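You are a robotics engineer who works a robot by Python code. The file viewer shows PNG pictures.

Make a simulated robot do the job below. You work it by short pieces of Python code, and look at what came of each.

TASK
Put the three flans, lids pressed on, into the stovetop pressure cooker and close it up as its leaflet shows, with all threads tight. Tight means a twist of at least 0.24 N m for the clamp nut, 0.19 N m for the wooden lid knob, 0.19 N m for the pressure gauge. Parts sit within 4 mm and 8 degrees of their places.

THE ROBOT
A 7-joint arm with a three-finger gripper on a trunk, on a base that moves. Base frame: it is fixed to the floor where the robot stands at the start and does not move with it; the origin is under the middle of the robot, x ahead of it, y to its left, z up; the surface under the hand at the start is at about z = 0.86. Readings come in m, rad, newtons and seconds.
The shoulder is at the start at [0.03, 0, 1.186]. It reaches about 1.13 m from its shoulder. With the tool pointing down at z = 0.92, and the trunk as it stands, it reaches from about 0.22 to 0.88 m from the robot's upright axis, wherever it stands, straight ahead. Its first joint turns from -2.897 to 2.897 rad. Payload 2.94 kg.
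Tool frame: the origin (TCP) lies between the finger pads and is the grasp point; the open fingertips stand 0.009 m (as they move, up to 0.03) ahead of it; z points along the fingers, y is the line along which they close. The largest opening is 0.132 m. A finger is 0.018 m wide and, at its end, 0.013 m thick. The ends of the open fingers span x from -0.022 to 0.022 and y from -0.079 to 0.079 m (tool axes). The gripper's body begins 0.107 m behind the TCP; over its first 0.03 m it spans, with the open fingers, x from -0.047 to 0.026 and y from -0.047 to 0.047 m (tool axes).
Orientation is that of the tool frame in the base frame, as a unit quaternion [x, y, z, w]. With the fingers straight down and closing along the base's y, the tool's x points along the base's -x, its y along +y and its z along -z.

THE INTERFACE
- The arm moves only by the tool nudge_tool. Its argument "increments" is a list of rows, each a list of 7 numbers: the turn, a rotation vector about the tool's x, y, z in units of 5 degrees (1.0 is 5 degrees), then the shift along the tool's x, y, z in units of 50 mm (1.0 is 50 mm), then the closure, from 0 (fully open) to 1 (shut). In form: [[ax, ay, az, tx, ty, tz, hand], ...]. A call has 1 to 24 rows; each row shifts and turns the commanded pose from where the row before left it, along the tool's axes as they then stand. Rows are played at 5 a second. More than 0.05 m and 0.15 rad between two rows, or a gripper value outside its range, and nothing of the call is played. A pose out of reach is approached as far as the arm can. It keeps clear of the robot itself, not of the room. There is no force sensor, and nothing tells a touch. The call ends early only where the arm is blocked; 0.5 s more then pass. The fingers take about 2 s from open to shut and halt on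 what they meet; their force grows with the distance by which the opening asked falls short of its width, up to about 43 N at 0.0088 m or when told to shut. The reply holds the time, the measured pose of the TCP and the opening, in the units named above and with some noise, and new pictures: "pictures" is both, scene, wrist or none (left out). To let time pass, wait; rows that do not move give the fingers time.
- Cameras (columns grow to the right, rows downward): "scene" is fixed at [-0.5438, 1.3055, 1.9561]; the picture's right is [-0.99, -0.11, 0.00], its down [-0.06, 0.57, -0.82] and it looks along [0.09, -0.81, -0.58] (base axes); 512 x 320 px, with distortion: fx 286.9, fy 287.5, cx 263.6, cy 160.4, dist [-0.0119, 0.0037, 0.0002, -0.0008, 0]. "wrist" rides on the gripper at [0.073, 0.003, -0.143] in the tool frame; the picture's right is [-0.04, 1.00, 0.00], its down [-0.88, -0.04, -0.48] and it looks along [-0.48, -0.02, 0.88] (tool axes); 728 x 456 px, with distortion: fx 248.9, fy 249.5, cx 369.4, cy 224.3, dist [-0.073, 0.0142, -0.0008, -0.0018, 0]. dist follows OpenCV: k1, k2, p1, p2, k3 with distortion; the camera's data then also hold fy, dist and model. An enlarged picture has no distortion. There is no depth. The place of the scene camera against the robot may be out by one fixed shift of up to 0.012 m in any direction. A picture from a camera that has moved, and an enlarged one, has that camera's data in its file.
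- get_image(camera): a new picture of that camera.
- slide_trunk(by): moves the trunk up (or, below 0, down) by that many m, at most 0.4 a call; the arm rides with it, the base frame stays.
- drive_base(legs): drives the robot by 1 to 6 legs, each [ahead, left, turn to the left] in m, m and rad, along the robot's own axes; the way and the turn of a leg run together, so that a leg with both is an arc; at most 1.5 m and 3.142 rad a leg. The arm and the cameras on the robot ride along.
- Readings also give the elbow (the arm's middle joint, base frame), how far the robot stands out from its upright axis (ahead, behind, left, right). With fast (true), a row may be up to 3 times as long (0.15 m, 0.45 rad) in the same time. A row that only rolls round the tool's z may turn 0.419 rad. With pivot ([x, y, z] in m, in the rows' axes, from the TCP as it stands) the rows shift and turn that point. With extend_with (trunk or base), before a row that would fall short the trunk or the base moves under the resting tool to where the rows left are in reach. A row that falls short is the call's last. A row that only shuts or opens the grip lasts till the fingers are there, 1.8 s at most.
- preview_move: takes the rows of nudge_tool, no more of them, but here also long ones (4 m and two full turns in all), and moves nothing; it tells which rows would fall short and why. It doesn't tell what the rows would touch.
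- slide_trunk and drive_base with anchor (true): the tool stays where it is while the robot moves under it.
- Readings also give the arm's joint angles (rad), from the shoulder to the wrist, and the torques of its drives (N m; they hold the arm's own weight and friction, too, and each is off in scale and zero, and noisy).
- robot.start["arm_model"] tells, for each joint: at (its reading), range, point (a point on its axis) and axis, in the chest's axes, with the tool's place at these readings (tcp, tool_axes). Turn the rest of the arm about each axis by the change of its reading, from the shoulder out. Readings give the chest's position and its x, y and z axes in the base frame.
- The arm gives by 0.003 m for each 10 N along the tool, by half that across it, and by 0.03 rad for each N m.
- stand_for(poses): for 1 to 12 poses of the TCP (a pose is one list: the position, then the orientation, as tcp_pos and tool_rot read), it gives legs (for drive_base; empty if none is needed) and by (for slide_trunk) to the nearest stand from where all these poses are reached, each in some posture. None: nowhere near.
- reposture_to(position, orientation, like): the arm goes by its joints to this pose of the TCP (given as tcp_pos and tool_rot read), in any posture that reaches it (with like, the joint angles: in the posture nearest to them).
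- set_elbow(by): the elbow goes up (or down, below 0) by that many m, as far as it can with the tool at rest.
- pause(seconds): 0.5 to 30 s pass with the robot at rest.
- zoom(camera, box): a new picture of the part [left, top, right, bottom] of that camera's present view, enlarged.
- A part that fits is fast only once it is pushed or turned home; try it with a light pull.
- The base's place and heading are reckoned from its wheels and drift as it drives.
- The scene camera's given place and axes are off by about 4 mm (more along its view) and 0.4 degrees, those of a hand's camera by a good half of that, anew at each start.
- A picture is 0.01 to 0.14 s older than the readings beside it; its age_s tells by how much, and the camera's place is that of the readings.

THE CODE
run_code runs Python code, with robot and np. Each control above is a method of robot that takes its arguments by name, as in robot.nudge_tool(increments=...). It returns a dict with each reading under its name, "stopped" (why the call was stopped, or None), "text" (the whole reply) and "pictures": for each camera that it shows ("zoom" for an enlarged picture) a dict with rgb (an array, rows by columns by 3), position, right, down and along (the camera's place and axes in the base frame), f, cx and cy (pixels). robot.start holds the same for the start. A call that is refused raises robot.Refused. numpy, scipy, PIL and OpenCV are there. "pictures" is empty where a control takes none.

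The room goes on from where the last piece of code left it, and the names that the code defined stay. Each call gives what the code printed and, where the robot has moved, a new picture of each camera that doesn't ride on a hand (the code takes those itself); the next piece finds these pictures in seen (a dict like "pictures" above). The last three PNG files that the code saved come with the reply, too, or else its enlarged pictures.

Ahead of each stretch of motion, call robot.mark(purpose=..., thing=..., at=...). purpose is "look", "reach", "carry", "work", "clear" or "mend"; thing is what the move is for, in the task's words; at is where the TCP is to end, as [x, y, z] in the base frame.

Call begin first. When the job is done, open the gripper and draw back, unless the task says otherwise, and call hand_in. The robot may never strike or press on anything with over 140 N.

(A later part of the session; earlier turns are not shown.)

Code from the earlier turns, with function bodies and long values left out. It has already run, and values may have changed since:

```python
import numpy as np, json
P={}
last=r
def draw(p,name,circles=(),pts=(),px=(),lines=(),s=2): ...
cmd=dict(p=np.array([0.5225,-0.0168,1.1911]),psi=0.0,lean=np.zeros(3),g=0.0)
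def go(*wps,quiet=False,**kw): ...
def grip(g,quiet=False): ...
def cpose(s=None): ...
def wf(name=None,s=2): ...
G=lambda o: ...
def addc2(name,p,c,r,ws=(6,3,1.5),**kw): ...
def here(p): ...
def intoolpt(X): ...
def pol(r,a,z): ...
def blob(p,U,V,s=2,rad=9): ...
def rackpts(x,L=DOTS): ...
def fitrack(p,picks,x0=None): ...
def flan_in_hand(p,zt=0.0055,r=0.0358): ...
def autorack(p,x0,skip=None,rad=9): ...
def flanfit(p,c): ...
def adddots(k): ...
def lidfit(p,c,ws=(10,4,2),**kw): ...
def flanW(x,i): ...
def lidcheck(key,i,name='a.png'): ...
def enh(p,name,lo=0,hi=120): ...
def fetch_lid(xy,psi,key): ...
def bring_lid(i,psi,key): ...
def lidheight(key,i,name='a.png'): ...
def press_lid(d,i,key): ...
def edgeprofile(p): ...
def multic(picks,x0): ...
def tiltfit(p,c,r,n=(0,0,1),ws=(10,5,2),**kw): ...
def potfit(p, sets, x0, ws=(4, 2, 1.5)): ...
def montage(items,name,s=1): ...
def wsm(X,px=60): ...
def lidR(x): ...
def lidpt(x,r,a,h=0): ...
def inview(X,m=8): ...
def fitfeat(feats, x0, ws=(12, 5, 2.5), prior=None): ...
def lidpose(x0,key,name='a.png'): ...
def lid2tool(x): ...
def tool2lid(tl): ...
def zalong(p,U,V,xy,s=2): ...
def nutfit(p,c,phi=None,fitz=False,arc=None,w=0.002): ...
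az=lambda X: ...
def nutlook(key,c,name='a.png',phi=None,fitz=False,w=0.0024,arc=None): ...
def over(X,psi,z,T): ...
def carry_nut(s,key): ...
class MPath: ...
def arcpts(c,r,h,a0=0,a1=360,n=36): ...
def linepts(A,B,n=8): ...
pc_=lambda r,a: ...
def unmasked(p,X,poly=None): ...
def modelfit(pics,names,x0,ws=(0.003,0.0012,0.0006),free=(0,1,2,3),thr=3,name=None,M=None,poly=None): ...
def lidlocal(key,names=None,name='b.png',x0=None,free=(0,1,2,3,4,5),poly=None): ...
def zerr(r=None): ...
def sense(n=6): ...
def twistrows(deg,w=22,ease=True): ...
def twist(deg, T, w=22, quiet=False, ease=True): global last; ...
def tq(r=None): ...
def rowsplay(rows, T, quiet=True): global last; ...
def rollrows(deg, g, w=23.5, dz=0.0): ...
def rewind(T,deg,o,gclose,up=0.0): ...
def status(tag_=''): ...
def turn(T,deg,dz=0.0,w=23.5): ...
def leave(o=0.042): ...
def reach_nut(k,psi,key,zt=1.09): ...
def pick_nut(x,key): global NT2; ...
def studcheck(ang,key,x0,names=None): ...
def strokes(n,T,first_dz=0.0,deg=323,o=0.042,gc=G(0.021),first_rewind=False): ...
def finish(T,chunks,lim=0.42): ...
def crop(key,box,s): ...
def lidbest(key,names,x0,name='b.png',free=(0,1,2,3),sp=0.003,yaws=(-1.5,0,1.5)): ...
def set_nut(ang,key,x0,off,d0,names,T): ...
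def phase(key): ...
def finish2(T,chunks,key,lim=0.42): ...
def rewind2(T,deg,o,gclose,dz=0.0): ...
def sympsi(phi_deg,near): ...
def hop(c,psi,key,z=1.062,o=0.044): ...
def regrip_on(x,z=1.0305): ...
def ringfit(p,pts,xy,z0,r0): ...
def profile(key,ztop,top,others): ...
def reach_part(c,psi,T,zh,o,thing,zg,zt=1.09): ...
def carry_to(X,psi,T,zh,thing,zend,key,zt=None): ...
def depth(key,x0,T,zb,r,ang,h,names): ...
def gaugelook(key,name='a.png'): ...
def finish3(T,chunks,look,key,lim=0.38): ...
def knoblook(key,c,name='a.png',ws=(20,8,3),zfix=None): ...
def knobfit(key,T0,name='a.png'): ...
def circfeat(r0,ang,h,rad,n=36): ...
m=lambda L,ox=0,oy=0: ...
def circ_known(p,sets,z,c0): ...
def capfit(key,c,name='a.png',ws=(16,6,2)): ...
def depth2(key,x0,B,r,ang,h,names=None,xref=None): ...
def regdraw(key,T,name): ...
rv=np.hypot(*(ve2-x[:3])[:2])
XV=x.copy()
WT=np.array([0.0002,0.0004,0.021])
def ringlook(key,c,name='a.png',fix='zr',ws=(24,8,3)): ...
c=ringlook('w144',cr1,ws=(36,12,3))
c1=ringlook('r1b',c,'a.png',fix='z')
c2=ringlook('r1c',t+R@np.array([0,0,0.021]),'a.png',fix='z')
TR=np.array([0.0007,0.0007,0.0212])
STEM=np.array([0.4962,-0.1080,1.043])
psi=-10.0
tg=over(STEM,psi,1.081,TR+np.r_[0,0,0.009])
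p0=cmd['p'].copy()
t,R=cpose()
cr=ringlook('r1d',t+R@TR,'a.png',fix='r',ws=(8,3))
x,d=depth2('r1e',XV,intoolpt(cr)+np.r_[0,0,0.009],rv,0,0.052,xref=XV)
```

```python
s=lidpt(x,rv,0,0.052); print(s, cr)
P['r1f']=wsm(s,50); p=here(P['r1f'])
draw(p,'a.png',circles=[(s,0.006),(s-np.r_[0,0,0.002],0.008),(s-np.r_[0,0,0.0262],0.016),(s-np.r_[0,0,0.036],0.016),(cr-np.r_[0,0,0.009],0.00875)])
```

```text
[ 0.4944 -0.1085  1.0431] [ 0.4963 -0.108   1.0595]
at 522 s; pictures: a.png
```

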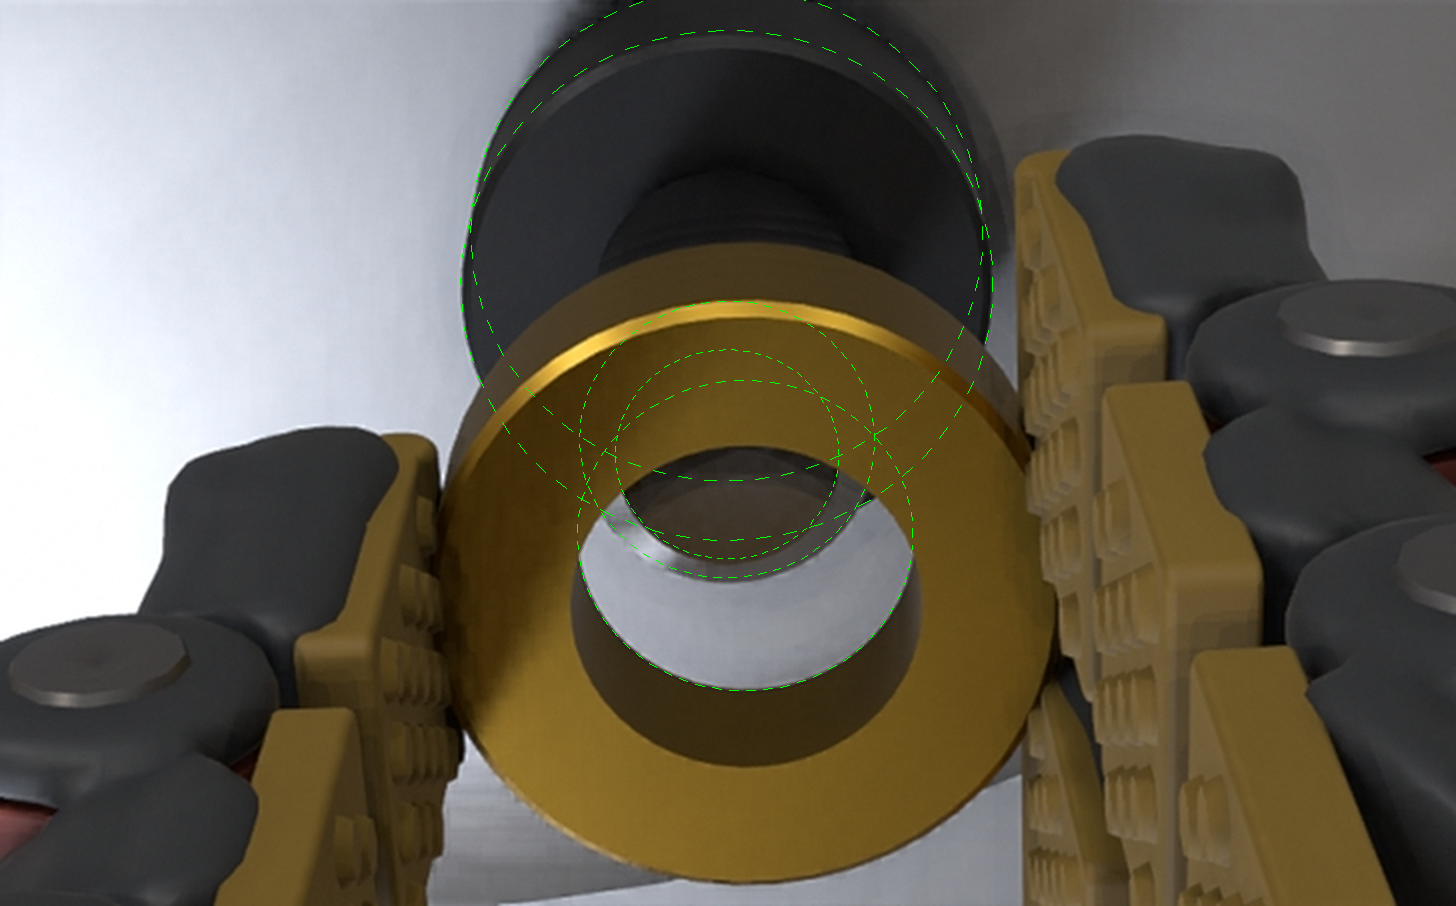

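```python
go(dict(dp=[-0.0011,-0.0004,-0.004],v=0.02,b=0.001),dict(dp=[0,0,-0.0042],v=0.015))
t,R=cpose()
cr=ringlook('r1g',t+R@TR,'c.png',fix='r',ws=(8,3))
x,d=depth2('r1h',XV,intoolpt(cr)+np.r_[0,0,0.009],rv,0,0.052,xref=XV)
def stemdraw(x,cr,name='a.png'):
    s=lidpt(x,rv,0,0.052); P['st']=wsm(s,50); p=here(P['st'])
    draw(p,name,circles=[(s,0.006),(s-np.r_[0,0,0.002],0.008),(s-np.r_[0,0,0.0262],0.016),(cr-np.r_[0,0,0.009],0.00875)])
stemdraw(x,cr)
```

```text
t=522.9 tcp [ 0.4949 -0.11    1.0734] err mm [-0.8 -0.8  0.6] rot err deg [0.01 0.11 0.48] psi -10.0 g 0.841 open 0.0298 
   q [-0.194, -0.161, 0.525, 1.962, 0.002, 0.813, 0.36] tau [-0.19, -19.46, -23.79, -12.37, -0.1, 0.0, -0.02]
  ring [ 0.4953 -0.1084  1.0511] in tool [ 0.5  0.7 21.7] med 0.02 50 40
lid [ 0.4348 -0.1228  0.992 ] yaw 13.92 tilt [0. 0.] n=61 med=0.05mm
target top - part bottom mm [-0.1  0.5  1.9] push mm -1.2
at 523 s; pictures: scene, c.png, b.png, a.png
```

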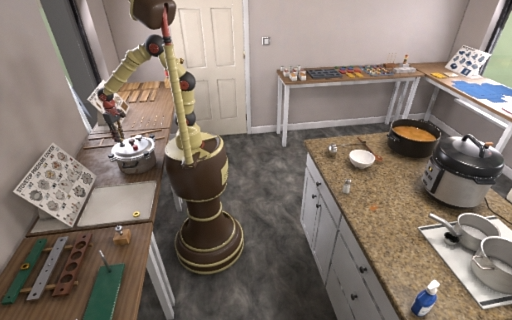

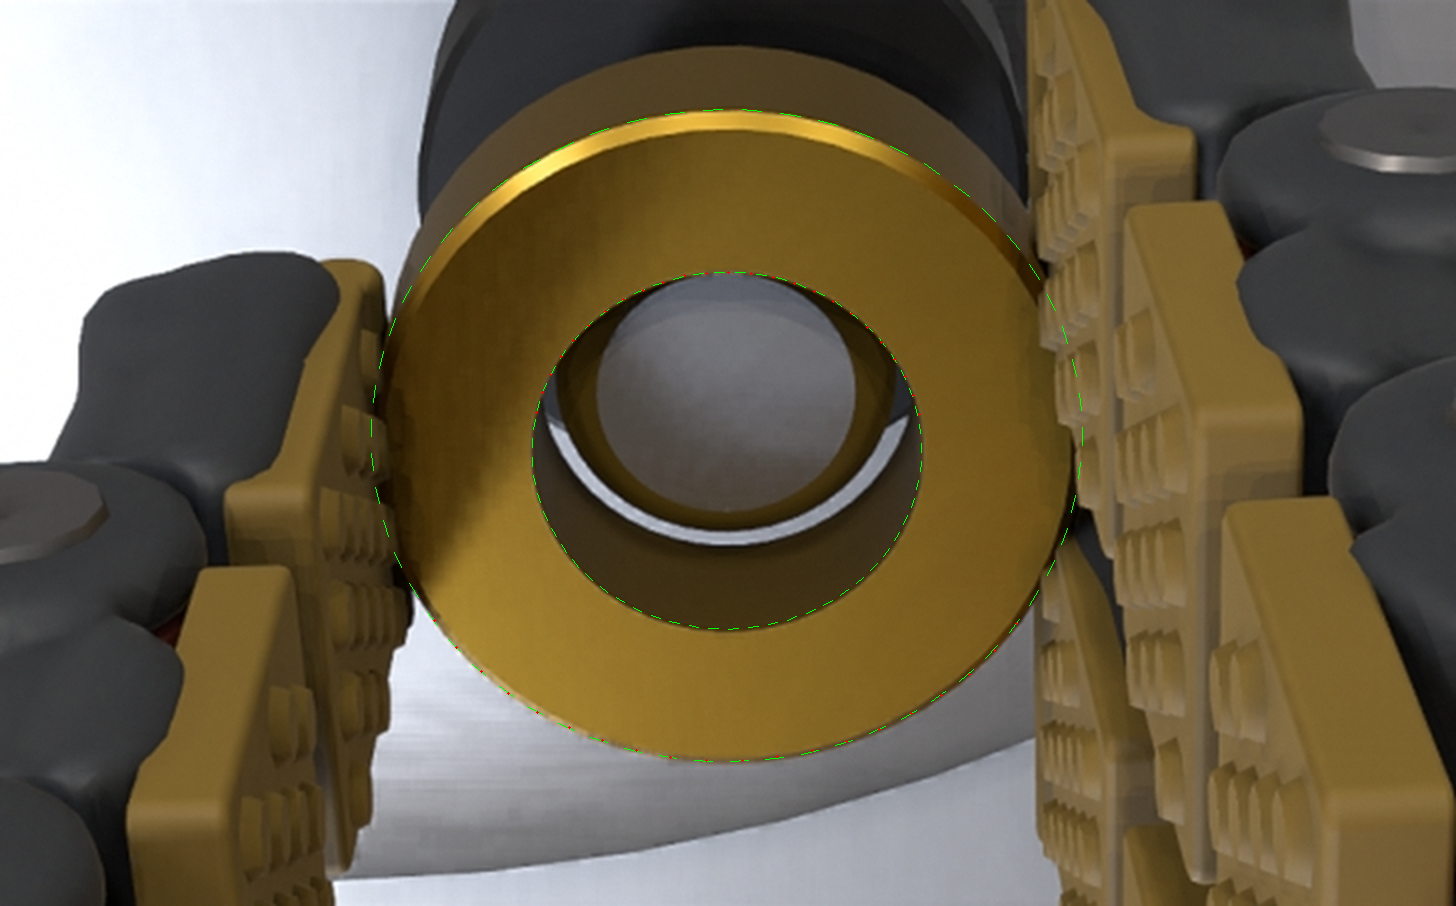

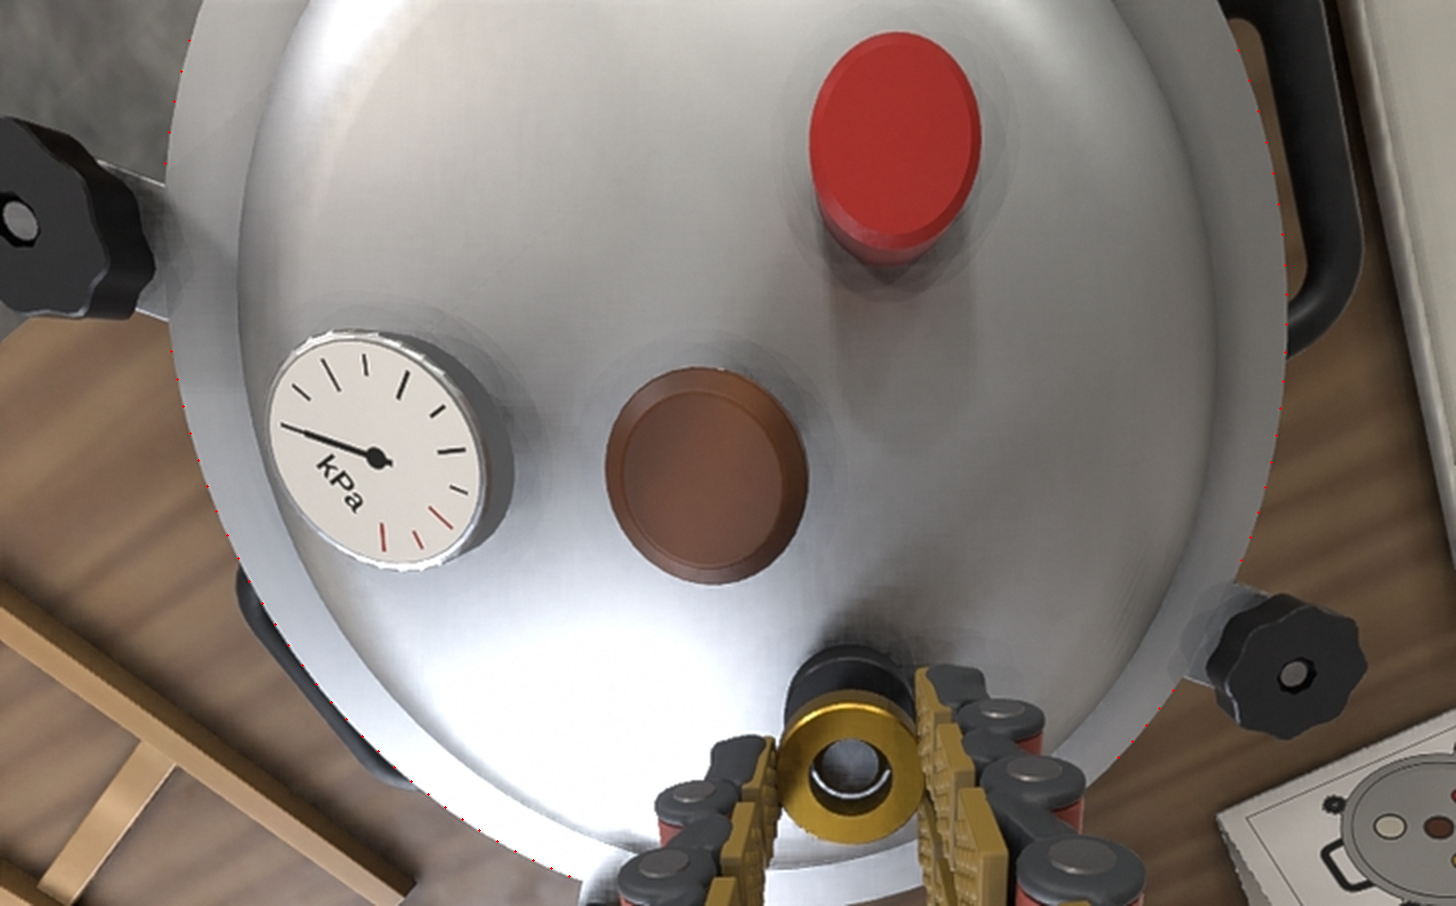

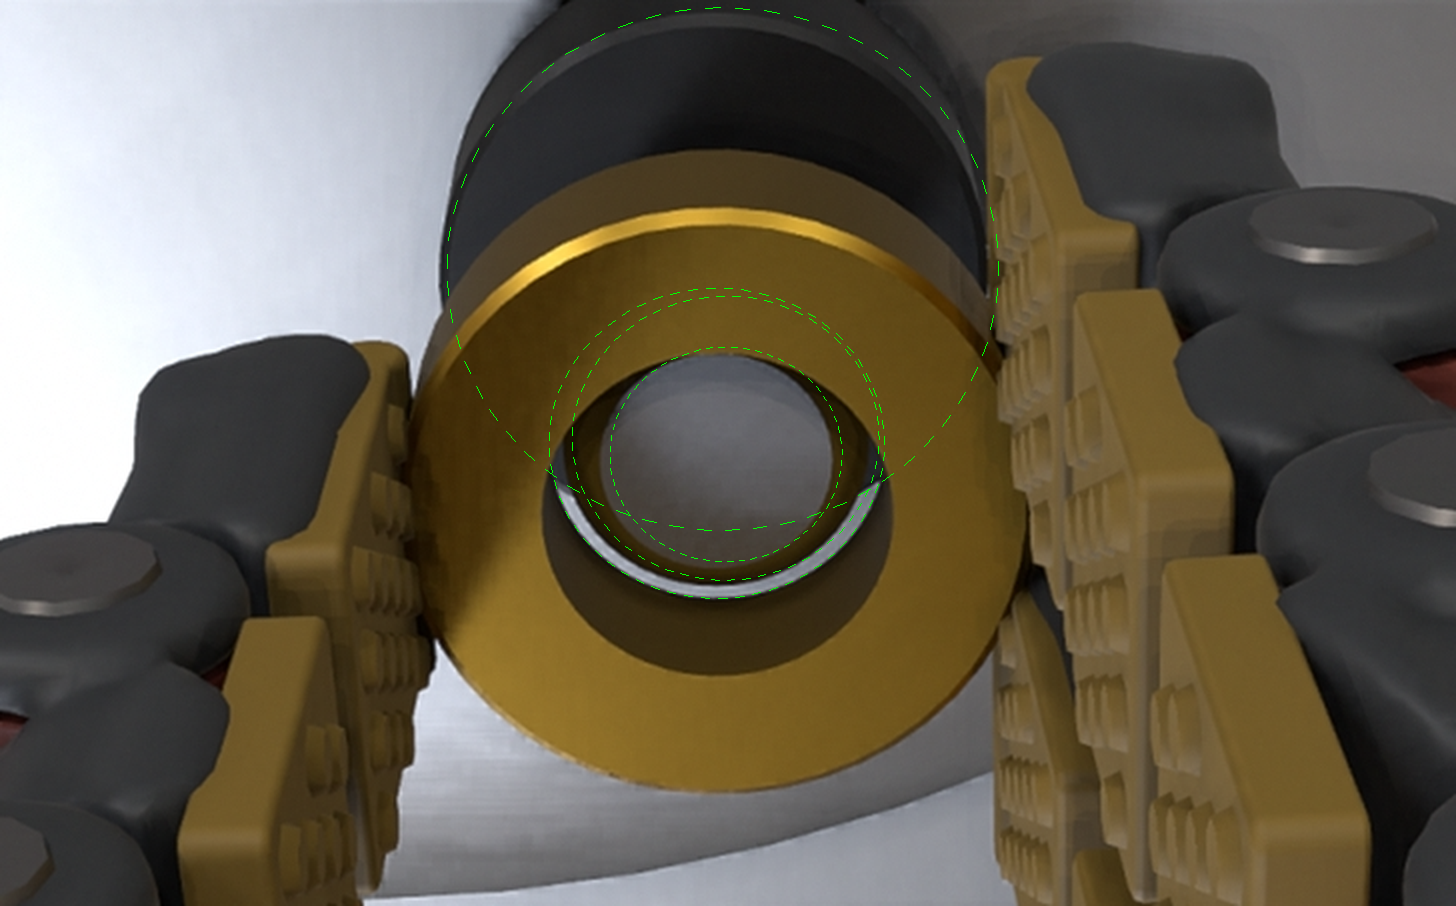

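```python
go(dict(dp=[0,0,-0.020],v=0.025,b=0.001),dict(dp=[0,0,-0.0055],v=0.012))
t,R=cpose()
cr=ringlook('r1i',t+R@TR,'c.png',fix='r',ws=(8,3))
x,d=depth2('r1j',XV,intoolpt(cr)+np.r_[0,0,0.009],rv,0,0.052,xref=XV)
stemdraw(x,cr)
```

```text
t=523.6 tcp [ 0.4943 -0.1112  1.05  ] err mm [-1.4 -2.   2.7] rot err deg [0.01 0.11 0.36] psi -10.0 g 0.841 open 0.0298 
   q [-0.194, -0.138, 0.553, 1.965, 0.002, 0.759, 0.363] tau [-0.18, -17.49, -19.93, -9.53, -0.15, 0.0, -0.02]
  ring [ 0.495  -0.1083  1.0263] in tool [ 0.8  0.7 21. ] med 0.02 42 40
lid [ 0.4348 -0.1228  0.9897] yaw 13.92 tilt [0. 0.] n=59 med=0.05mm
target top - part bottom mm [ 0.1  0.5 24.4] push mm 1.2
at 524 s; pictures: scene, c.png, b.png, a.png
```

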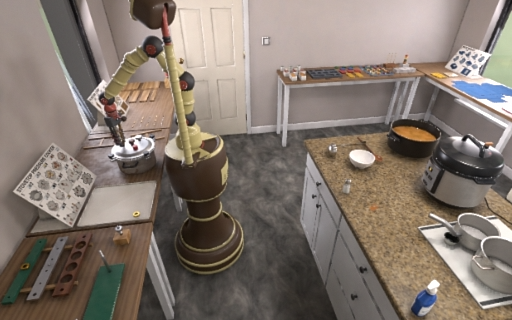

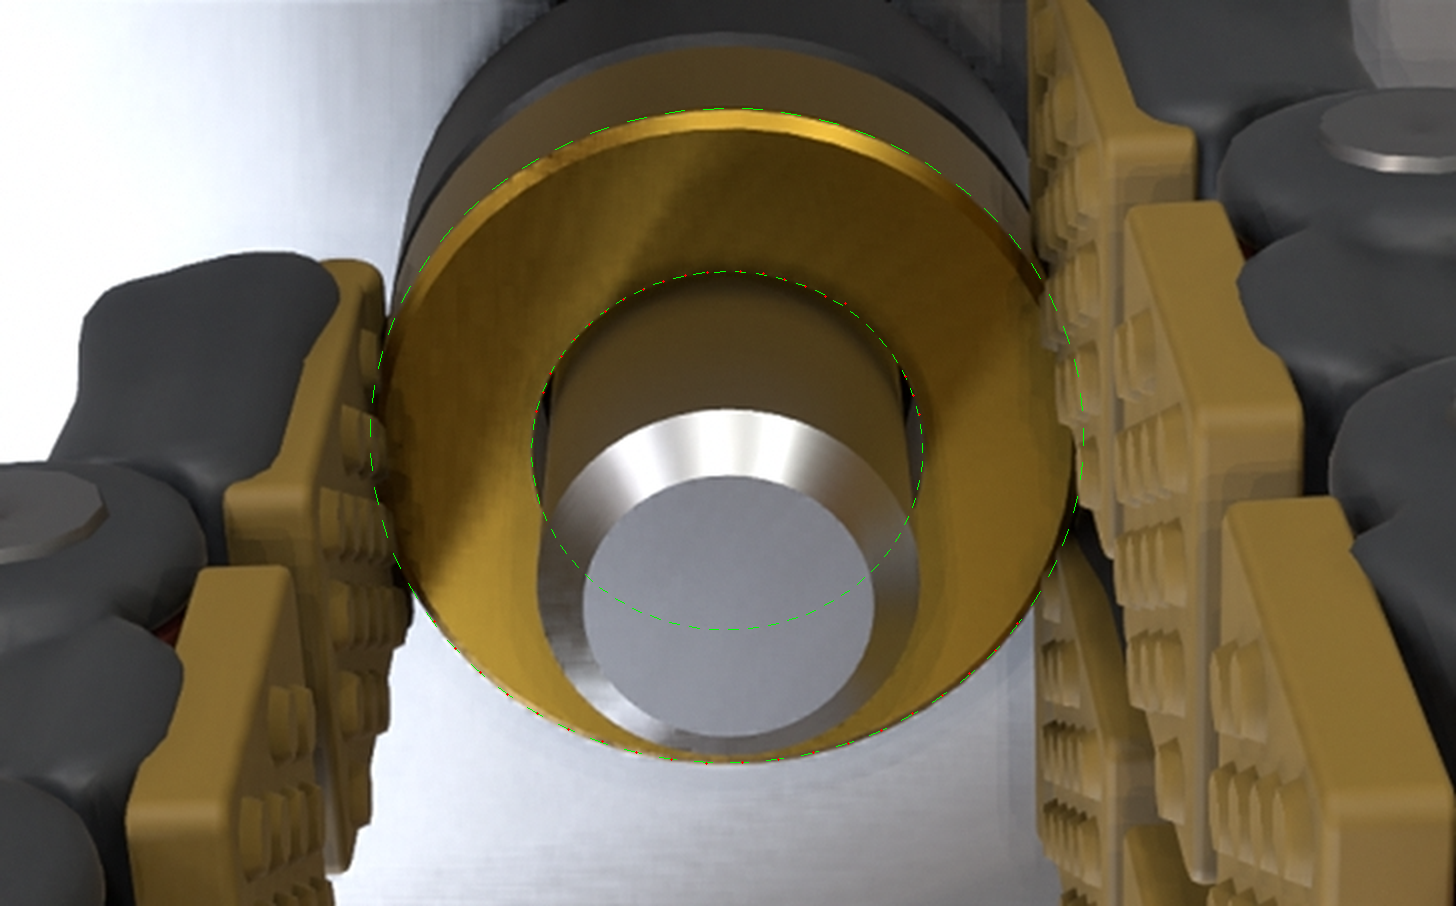

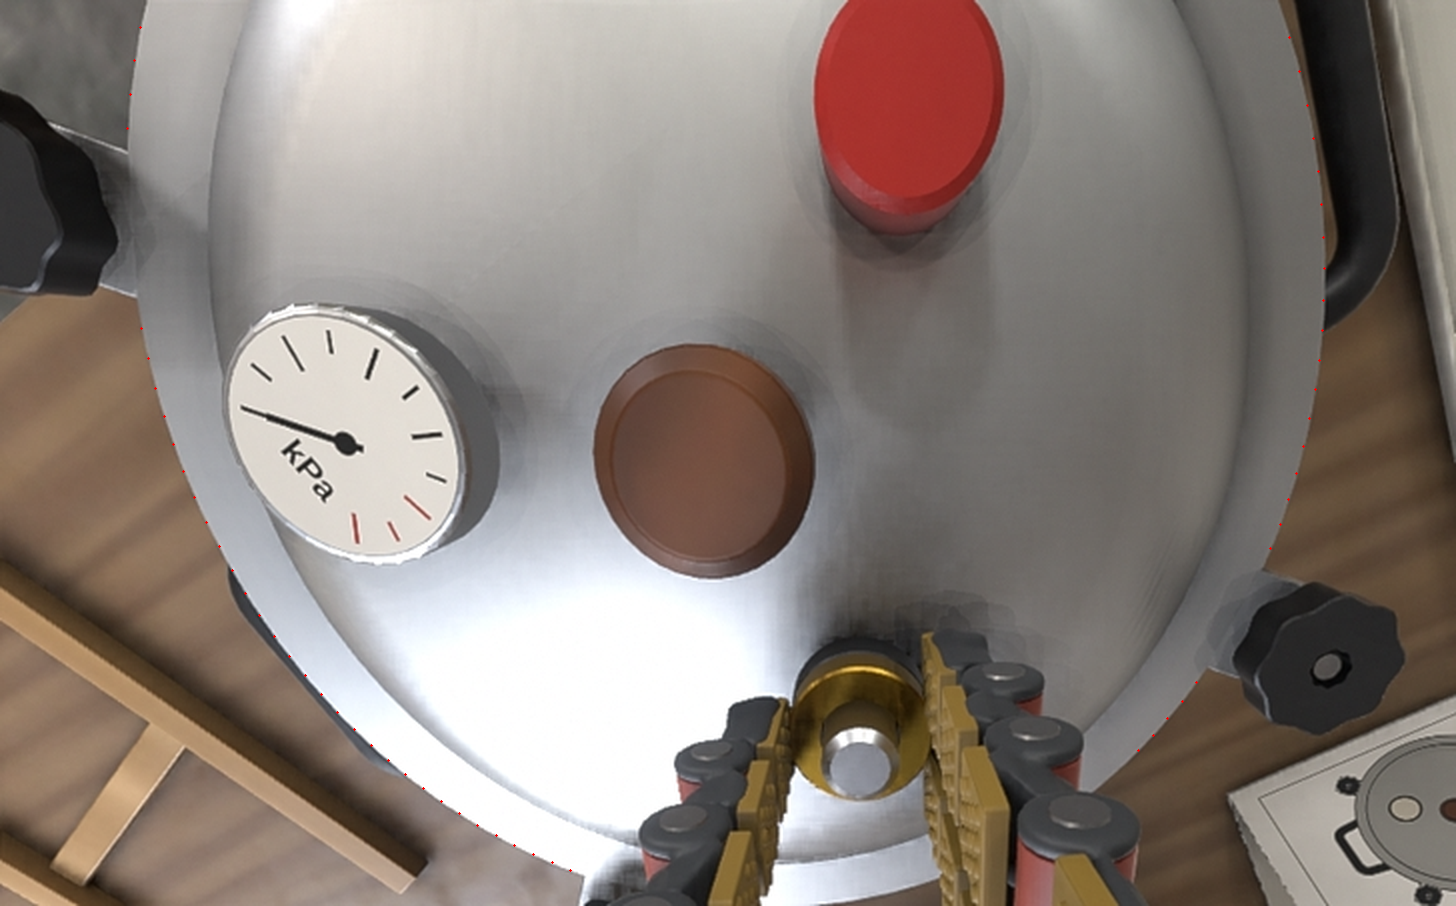

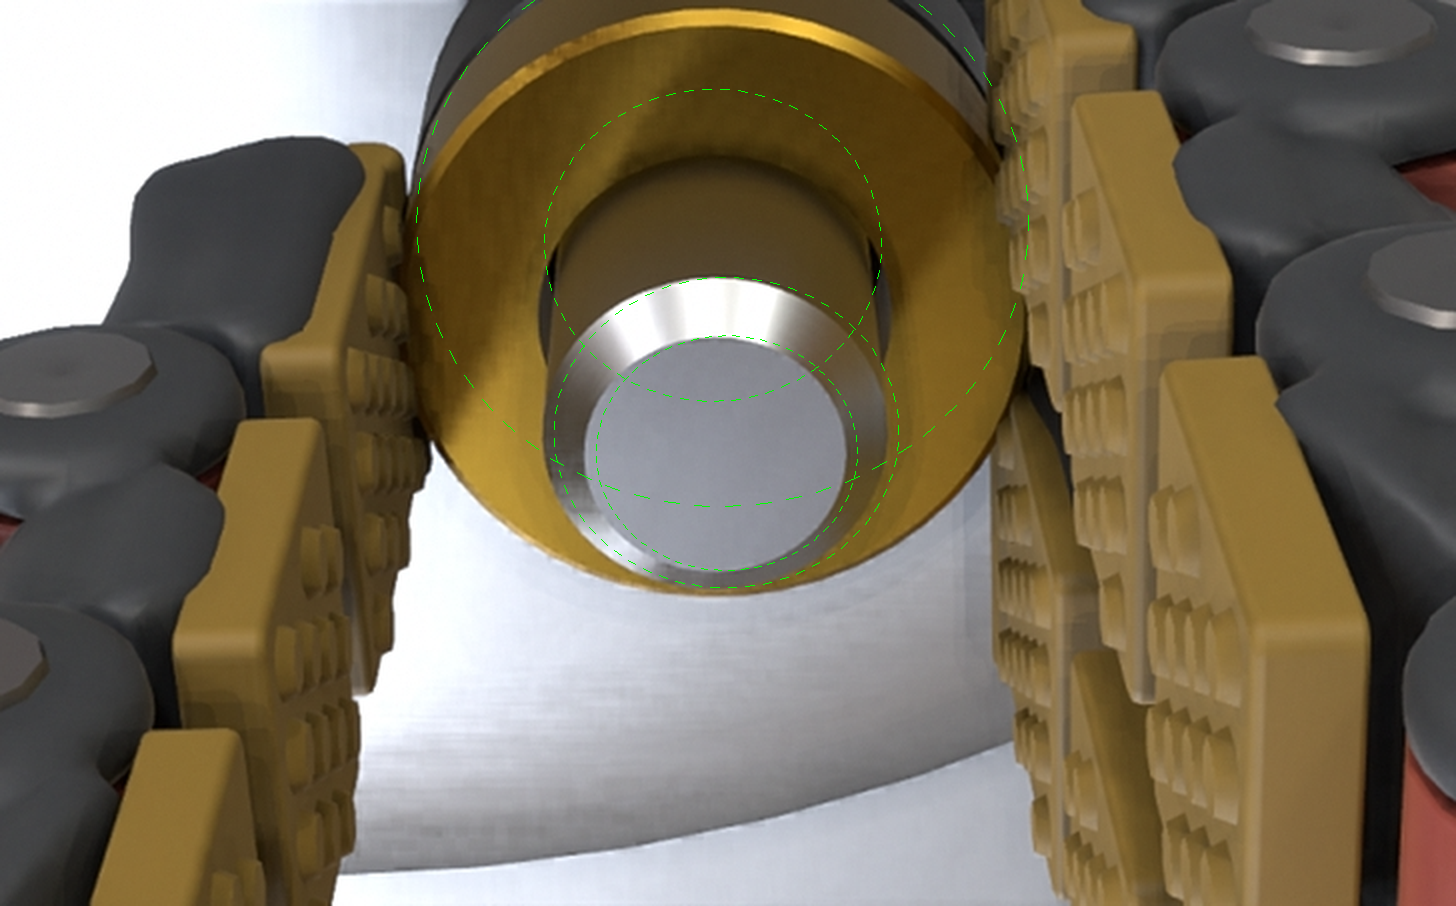

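```python
robot.mark(purpose='clear',thing='brass ring',at=[float(cmd['p'][0]),float(cmd['p'][1]),1.10])
grip(G(0.043))
t,R=cpose(); P['r1k']=wsm(t+R@TR,50); draw(here(P['r1k']),'c.png')
c=np.array([0.2322,0.3183,0.8740]); psi=-74.0
tg=over(c,psi,0.93,WT); p0=cmd['p'].copy()
robot.mark(purpose='reach',thing='brass ring',at=[tg[0],tg[1],0.895])
go(dict(z=1.082,v=0.06,b=0.006),dict(z=1.115,psi=-12,b=0.025),dict(p=[0.33,0.16,1.10],psi=-52,b=0.08),dict(p=[tg[0],tg[1],0.975],psi=psi+1,b=0.03),dict(p=tg,psi=psi))
c=ringlook('r2a',c,'a.png',fix='z')
wf('w.png')
```

```text
t=524.6 tcp [ 0.4941 -0.1116  1.0491] err mm [-1.6 -2.4  1.8] rot err deg [-0.11  0.01  0.36] psi -10.0 g 0.674 open 0.0430 
   q [-0.195, -0.138, 0.555, 1.969, 0.0, 0.754, 0.365] tau [0.22, -19.38, -23.93, -11.72, -0.03, -0.03, -0.03]
t=528.4 tcp [0.2277 0.3168 0.9324] err mm [-4.2 -1.2  2.4] rot err deg [-0.16 -0.02  0.17] psi -74.0 g 0.674 open 0.0430 
   q [-1.3, 0.237, 0.611, 1.672, -0.003, 0.618, 2.59] tau [0.13, -30.0, -26.98, -10.18, -0.02, -0.11, -0.11]
  ring [0.2328 0.3193 0.874 ] in tool [ 1.1  1.3 56. ] med 0.12 49 40
at 528 s; pictures: scene, c.png, a.png, w.png
```

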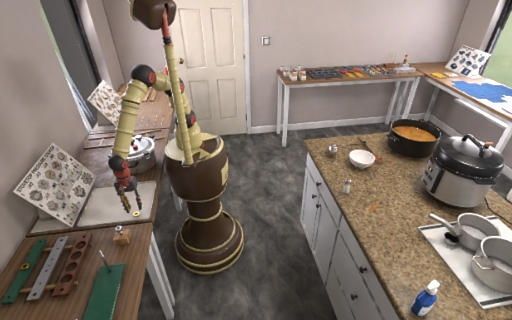

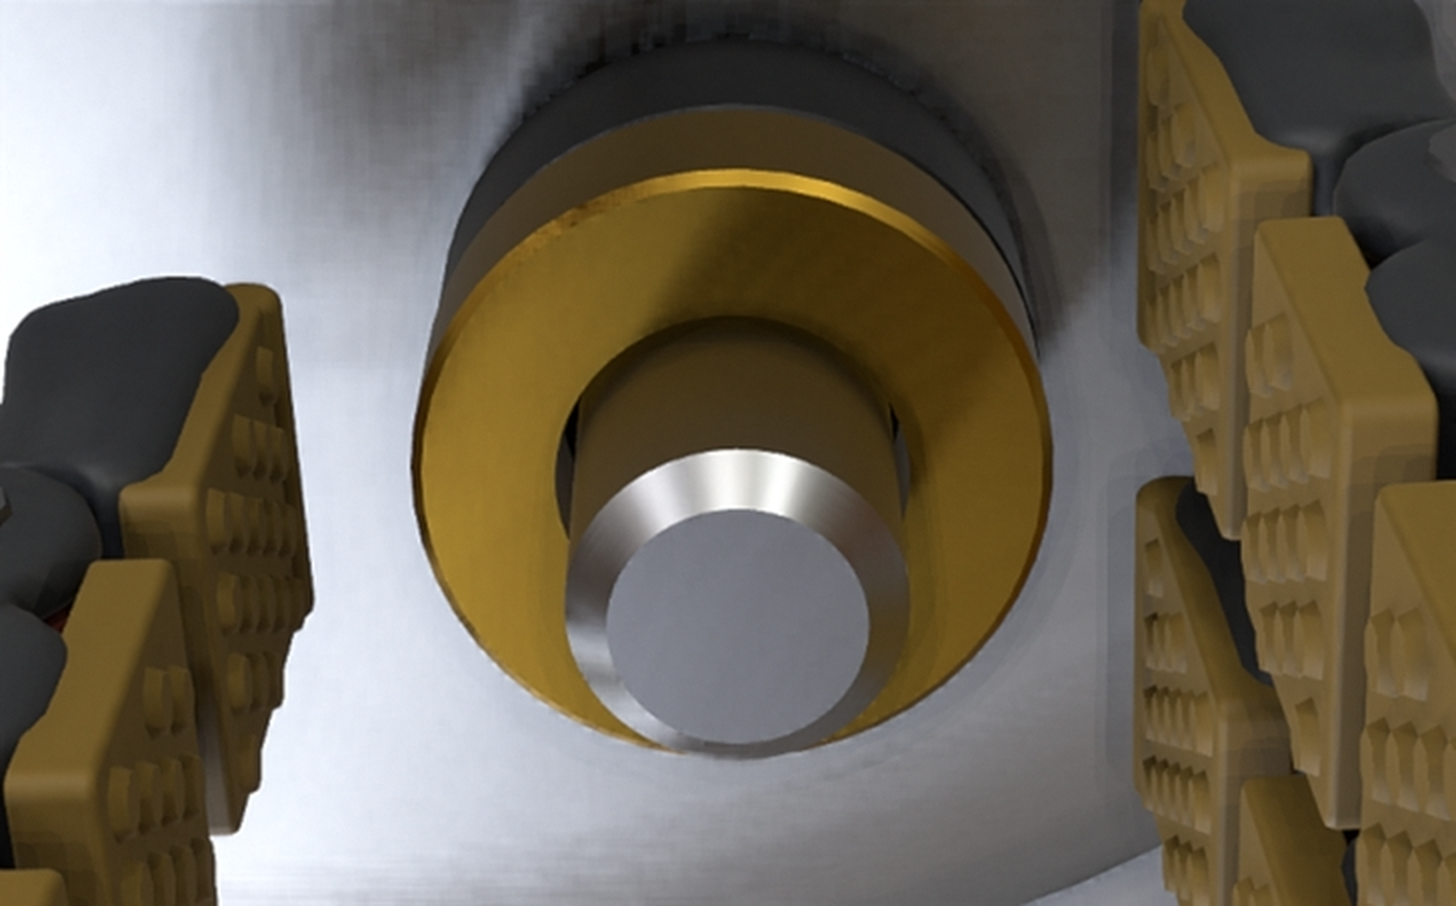

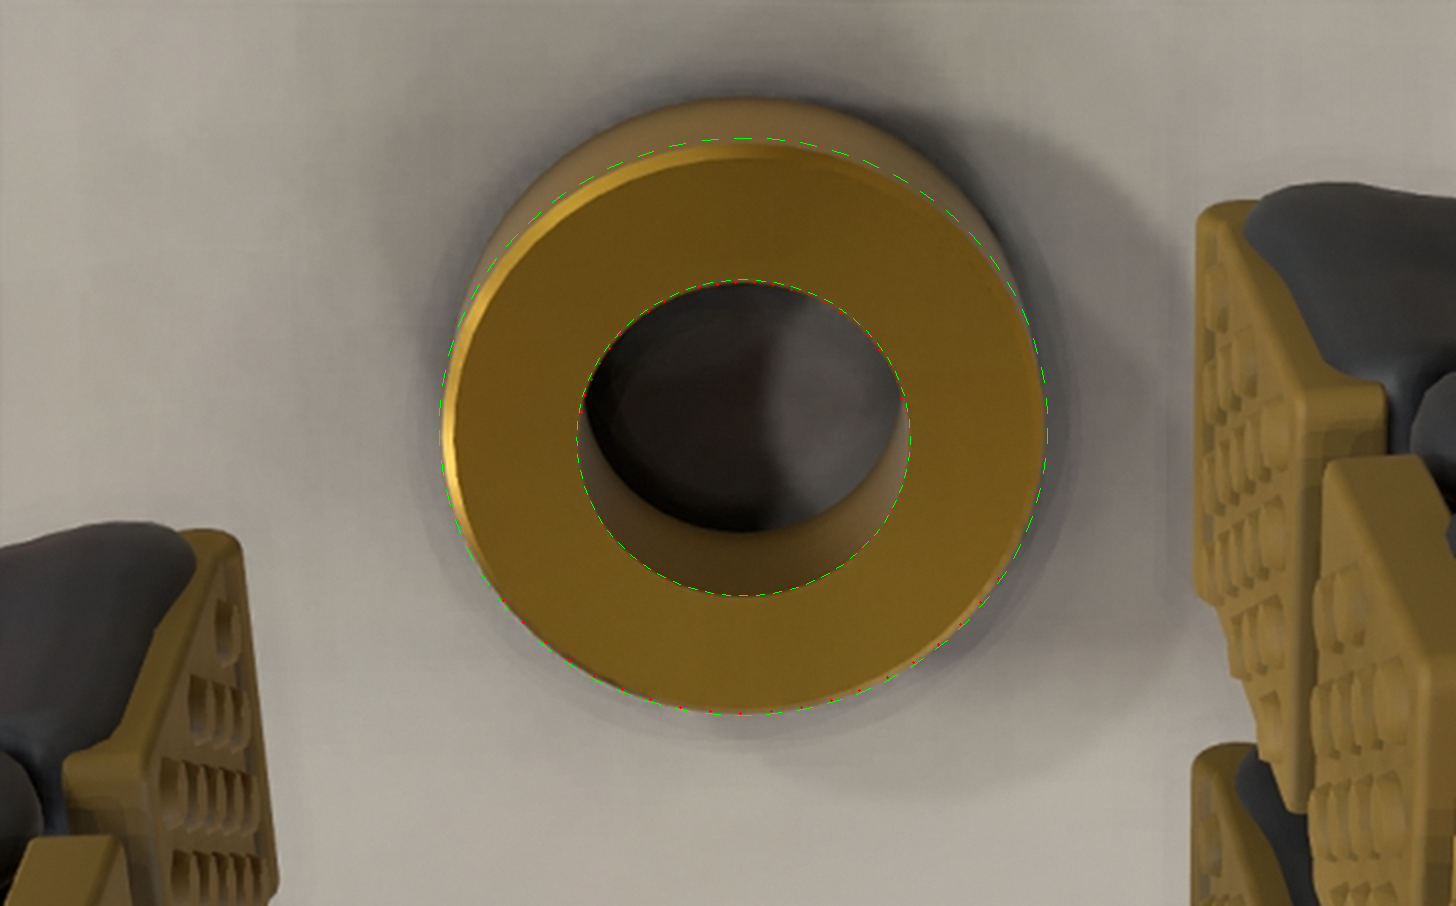

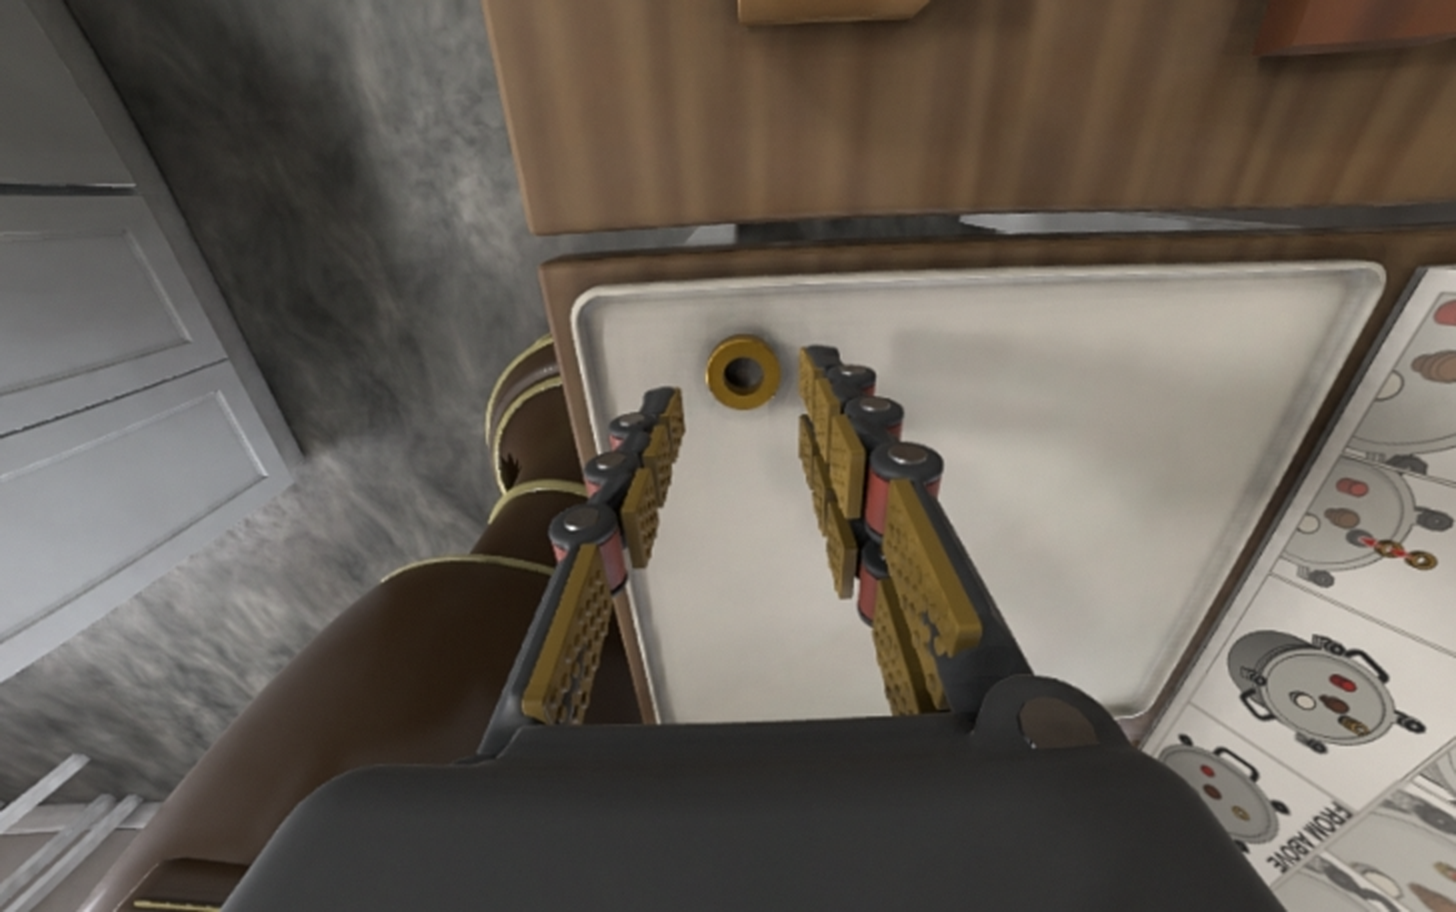

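```python
cz=ringlook('r2a',c,'a.png',fix='r',ws=(8,3))
tg=np.array(over(cz,psi,0.8948,WT)); print(tg, cmd['p'])
tg[:2]=cmd['p'][:2]+0.3*(tg[:2]-cmd['p'][:2])
go(dict(p=[tg[0],tg[1],0.908],b=0.005),dict(p=tg,v=0.03))
c1=ringlook('r2b',cz,'a.png',fix='r')
T=intoolpt(c1)
if abs(T[0])<0.002 and abs(T[1])<0.003 and 0.0195<T[2]<0.0228:
    grip(G(0.021))
    t,R=cpose()
    c2=ringlook('r2c',t+R@np.array([0,0,T[2]]),'b.png',fix='r')
```

```text
ring [0.233  0.3185 0.8718] in tool [ 0.2  1.3 58.2] med 0.01 50 40
[0.2327 0.3183 0.8948] [0.2319 0.318  0.93  ]
t=529.5 tcp [0.229  0.3158 0.898 ] err mm [-3.2 -2.3  3.2] rot err deg [-0.16 -0.02  0.17] psi -74.0 g 0.674 open 0.0430 
   q [-1.3, 0.29, 0.641, 1.651, -0.003, 0.555, 2.59] tau [-0.25, -31.7, -27.35, -9.19, -0.18, -0.03, -0.02]
  ring [0.2334 0.3177 0.8732] in tool [-0.7  1.1 21.6] med 0.01 50 40
t=531.4 tcp [0.2272 0.3155 0.8973] err mm [-5.  -2.6  2.5] rot err deg [-0.16 -0.02  0.17] psi -74.0 g 0.841 open 0.0299 
   q [-1.3, 0.286, 0.641, 1.656, -0.002, 0.555, 2.59] tau [-0.29, -31.52, -27.23, -9.53, -0.17, -0.12, -0.03]
  ring [0.2331 0.318  0.8727] in tool [-0.3  1.  22.1] med 0.02 50 39
at 531 s; pictures: scene, a.png, b.png
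```

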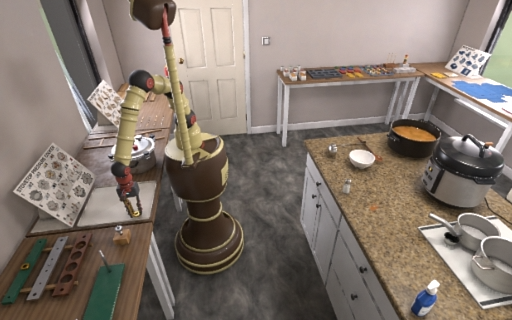

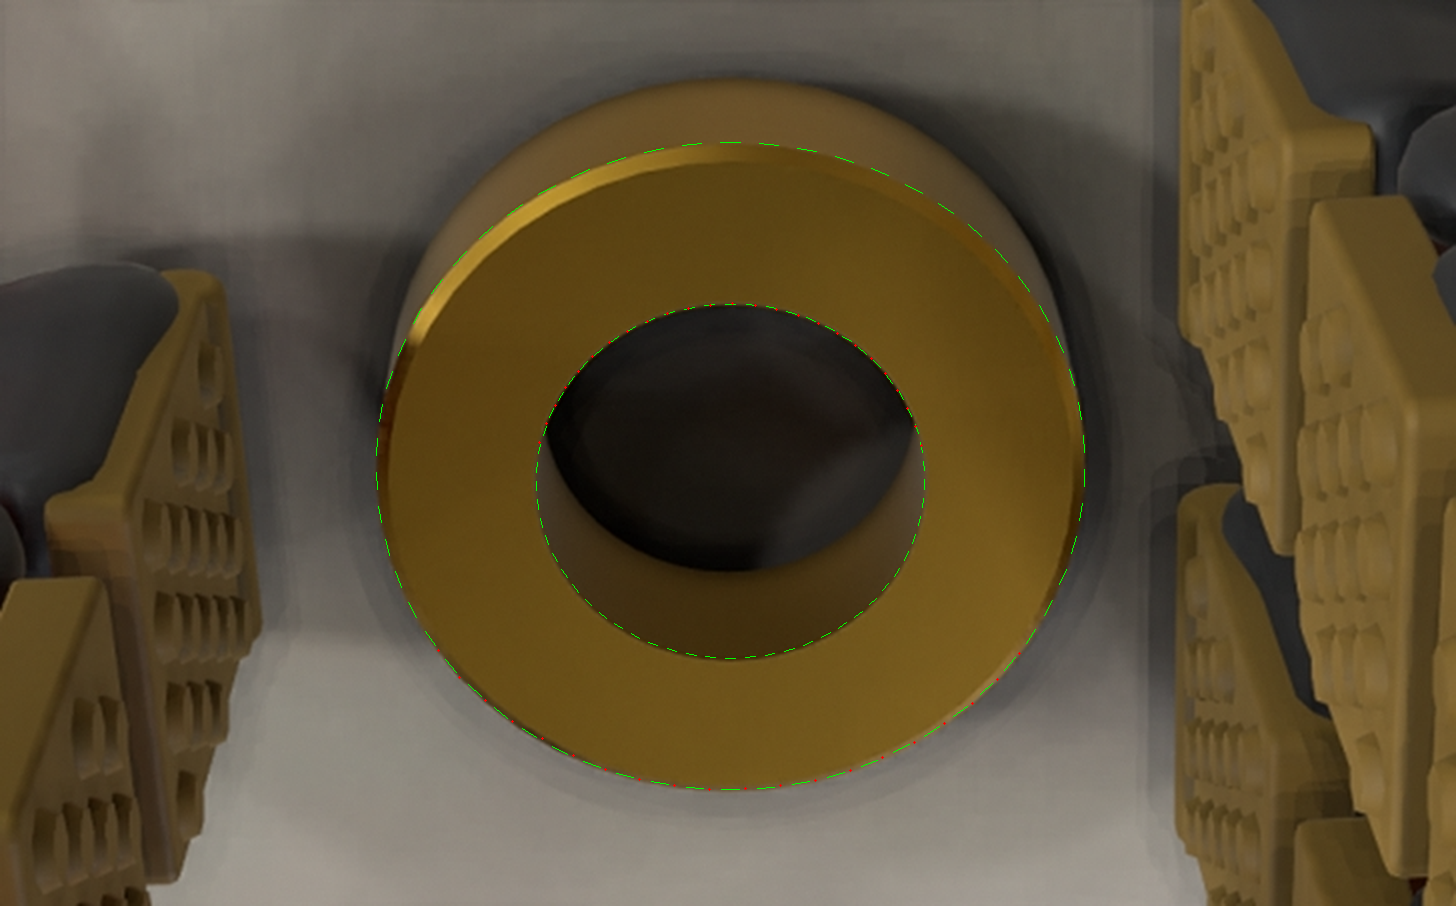

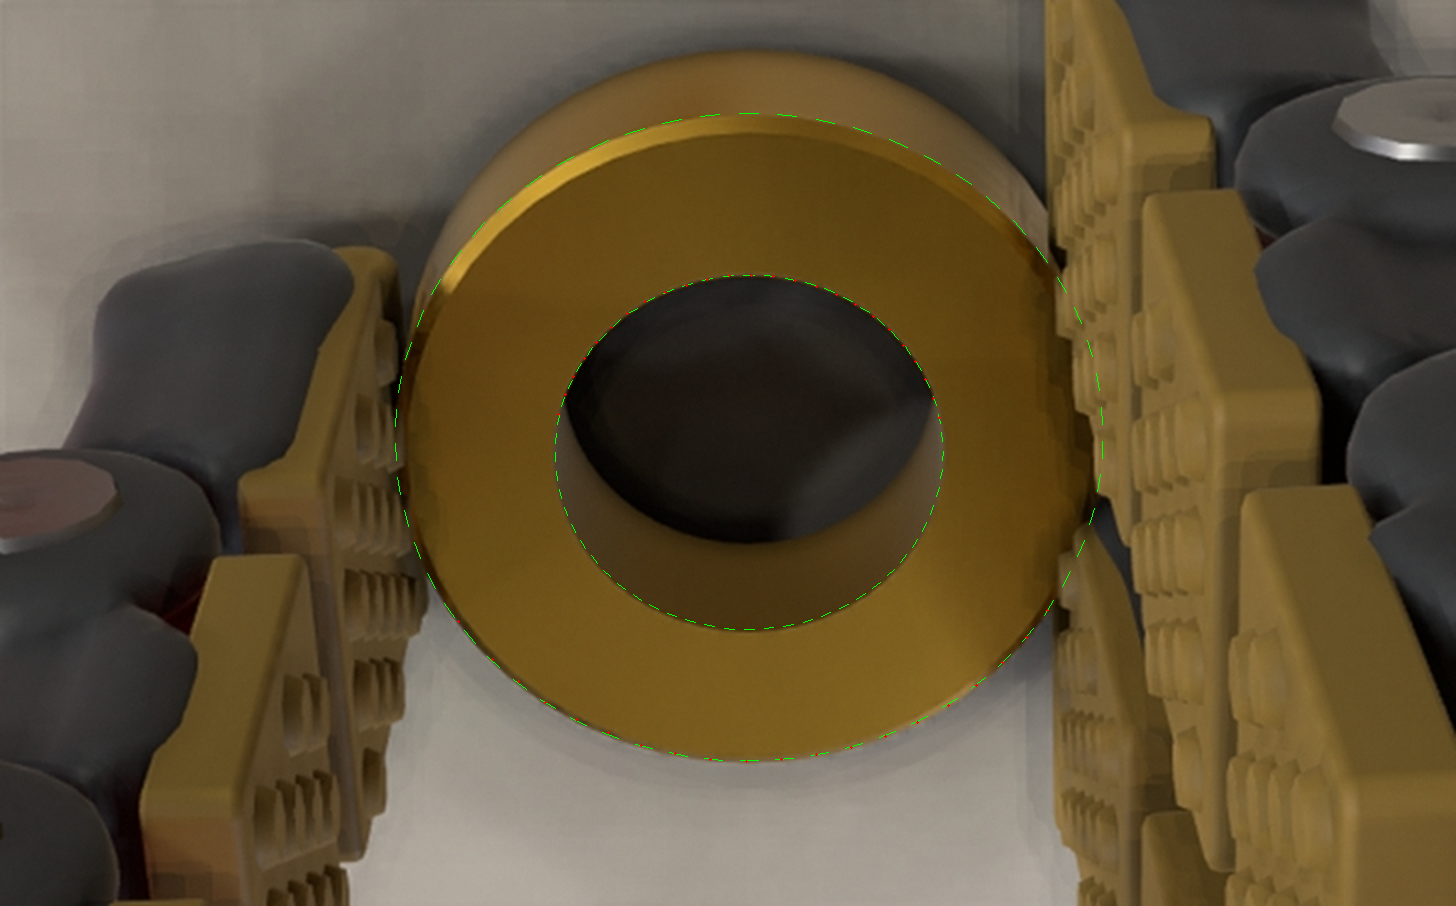

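```python
TR=np.array([-0.0003,0.001,0.0221])
STEM=np.array([0.4950,-0.1084,1.043])
psi=-10.0
tg=over(STEM,psi,1.0805,TR+np.r_[0,0,0.009]); p0=cmd['p'].copy()
robot.mark(purpose='carry',thing='brass ring',at=[tg[0],tg[1],1.057])
go(dict(z=p0[2]+0.03,v=0.03,b=0.01),dict(p=[p0[0]+0.015,p0[1]-0.025,1.03],psi=-68,b=0.05),dict(p=[0.34,0.13,1.113],psi=-45,b=0.08),dict(p=[tg[0],tg[1],1.113],psi=psi-1,b=0.022),dict(p=tg,psi=psi))
t,R=cpose()
cr=ringlook('r2d',t+R@TR,'c.png',fix='r',ws=(8,3))
x,d=depth2('r2e',XV,intoolpt(cr)+np.r_[0,0,0.009],rv,0,0.052,xref=XV)
stemdraw(x,cr)
```

```text
t=535.2 tcp [ 0.4924 -0.1101  1.0844] err mm [-2.2 -0.8  3.9] rot err deg [-0.24 -0.09  0.02] psi -10.0 g 0.841 open 0.0299 
   q [-0.197, -0.178, 0.52, 1.96, -0.003, 0.838, 0.372] tau [0.75, -18.29, -23.78, -12.77, 0.01, 0.02, -0.08]
  ring [ 0.4952 -0.1085  1.0581] in tool [-0.5  0.9 22.4] med 0.03 44 40
lid [ 0.4366 -0.1225  0.9891] yaw 13.92 tilt [0. 0.] n=65 med=0.04mm
target top - part bottom mm [ 1.7  1.  -8. ] push mm 1.7
at 535 s; pictures: scene, c.png, b.png, a.png
```

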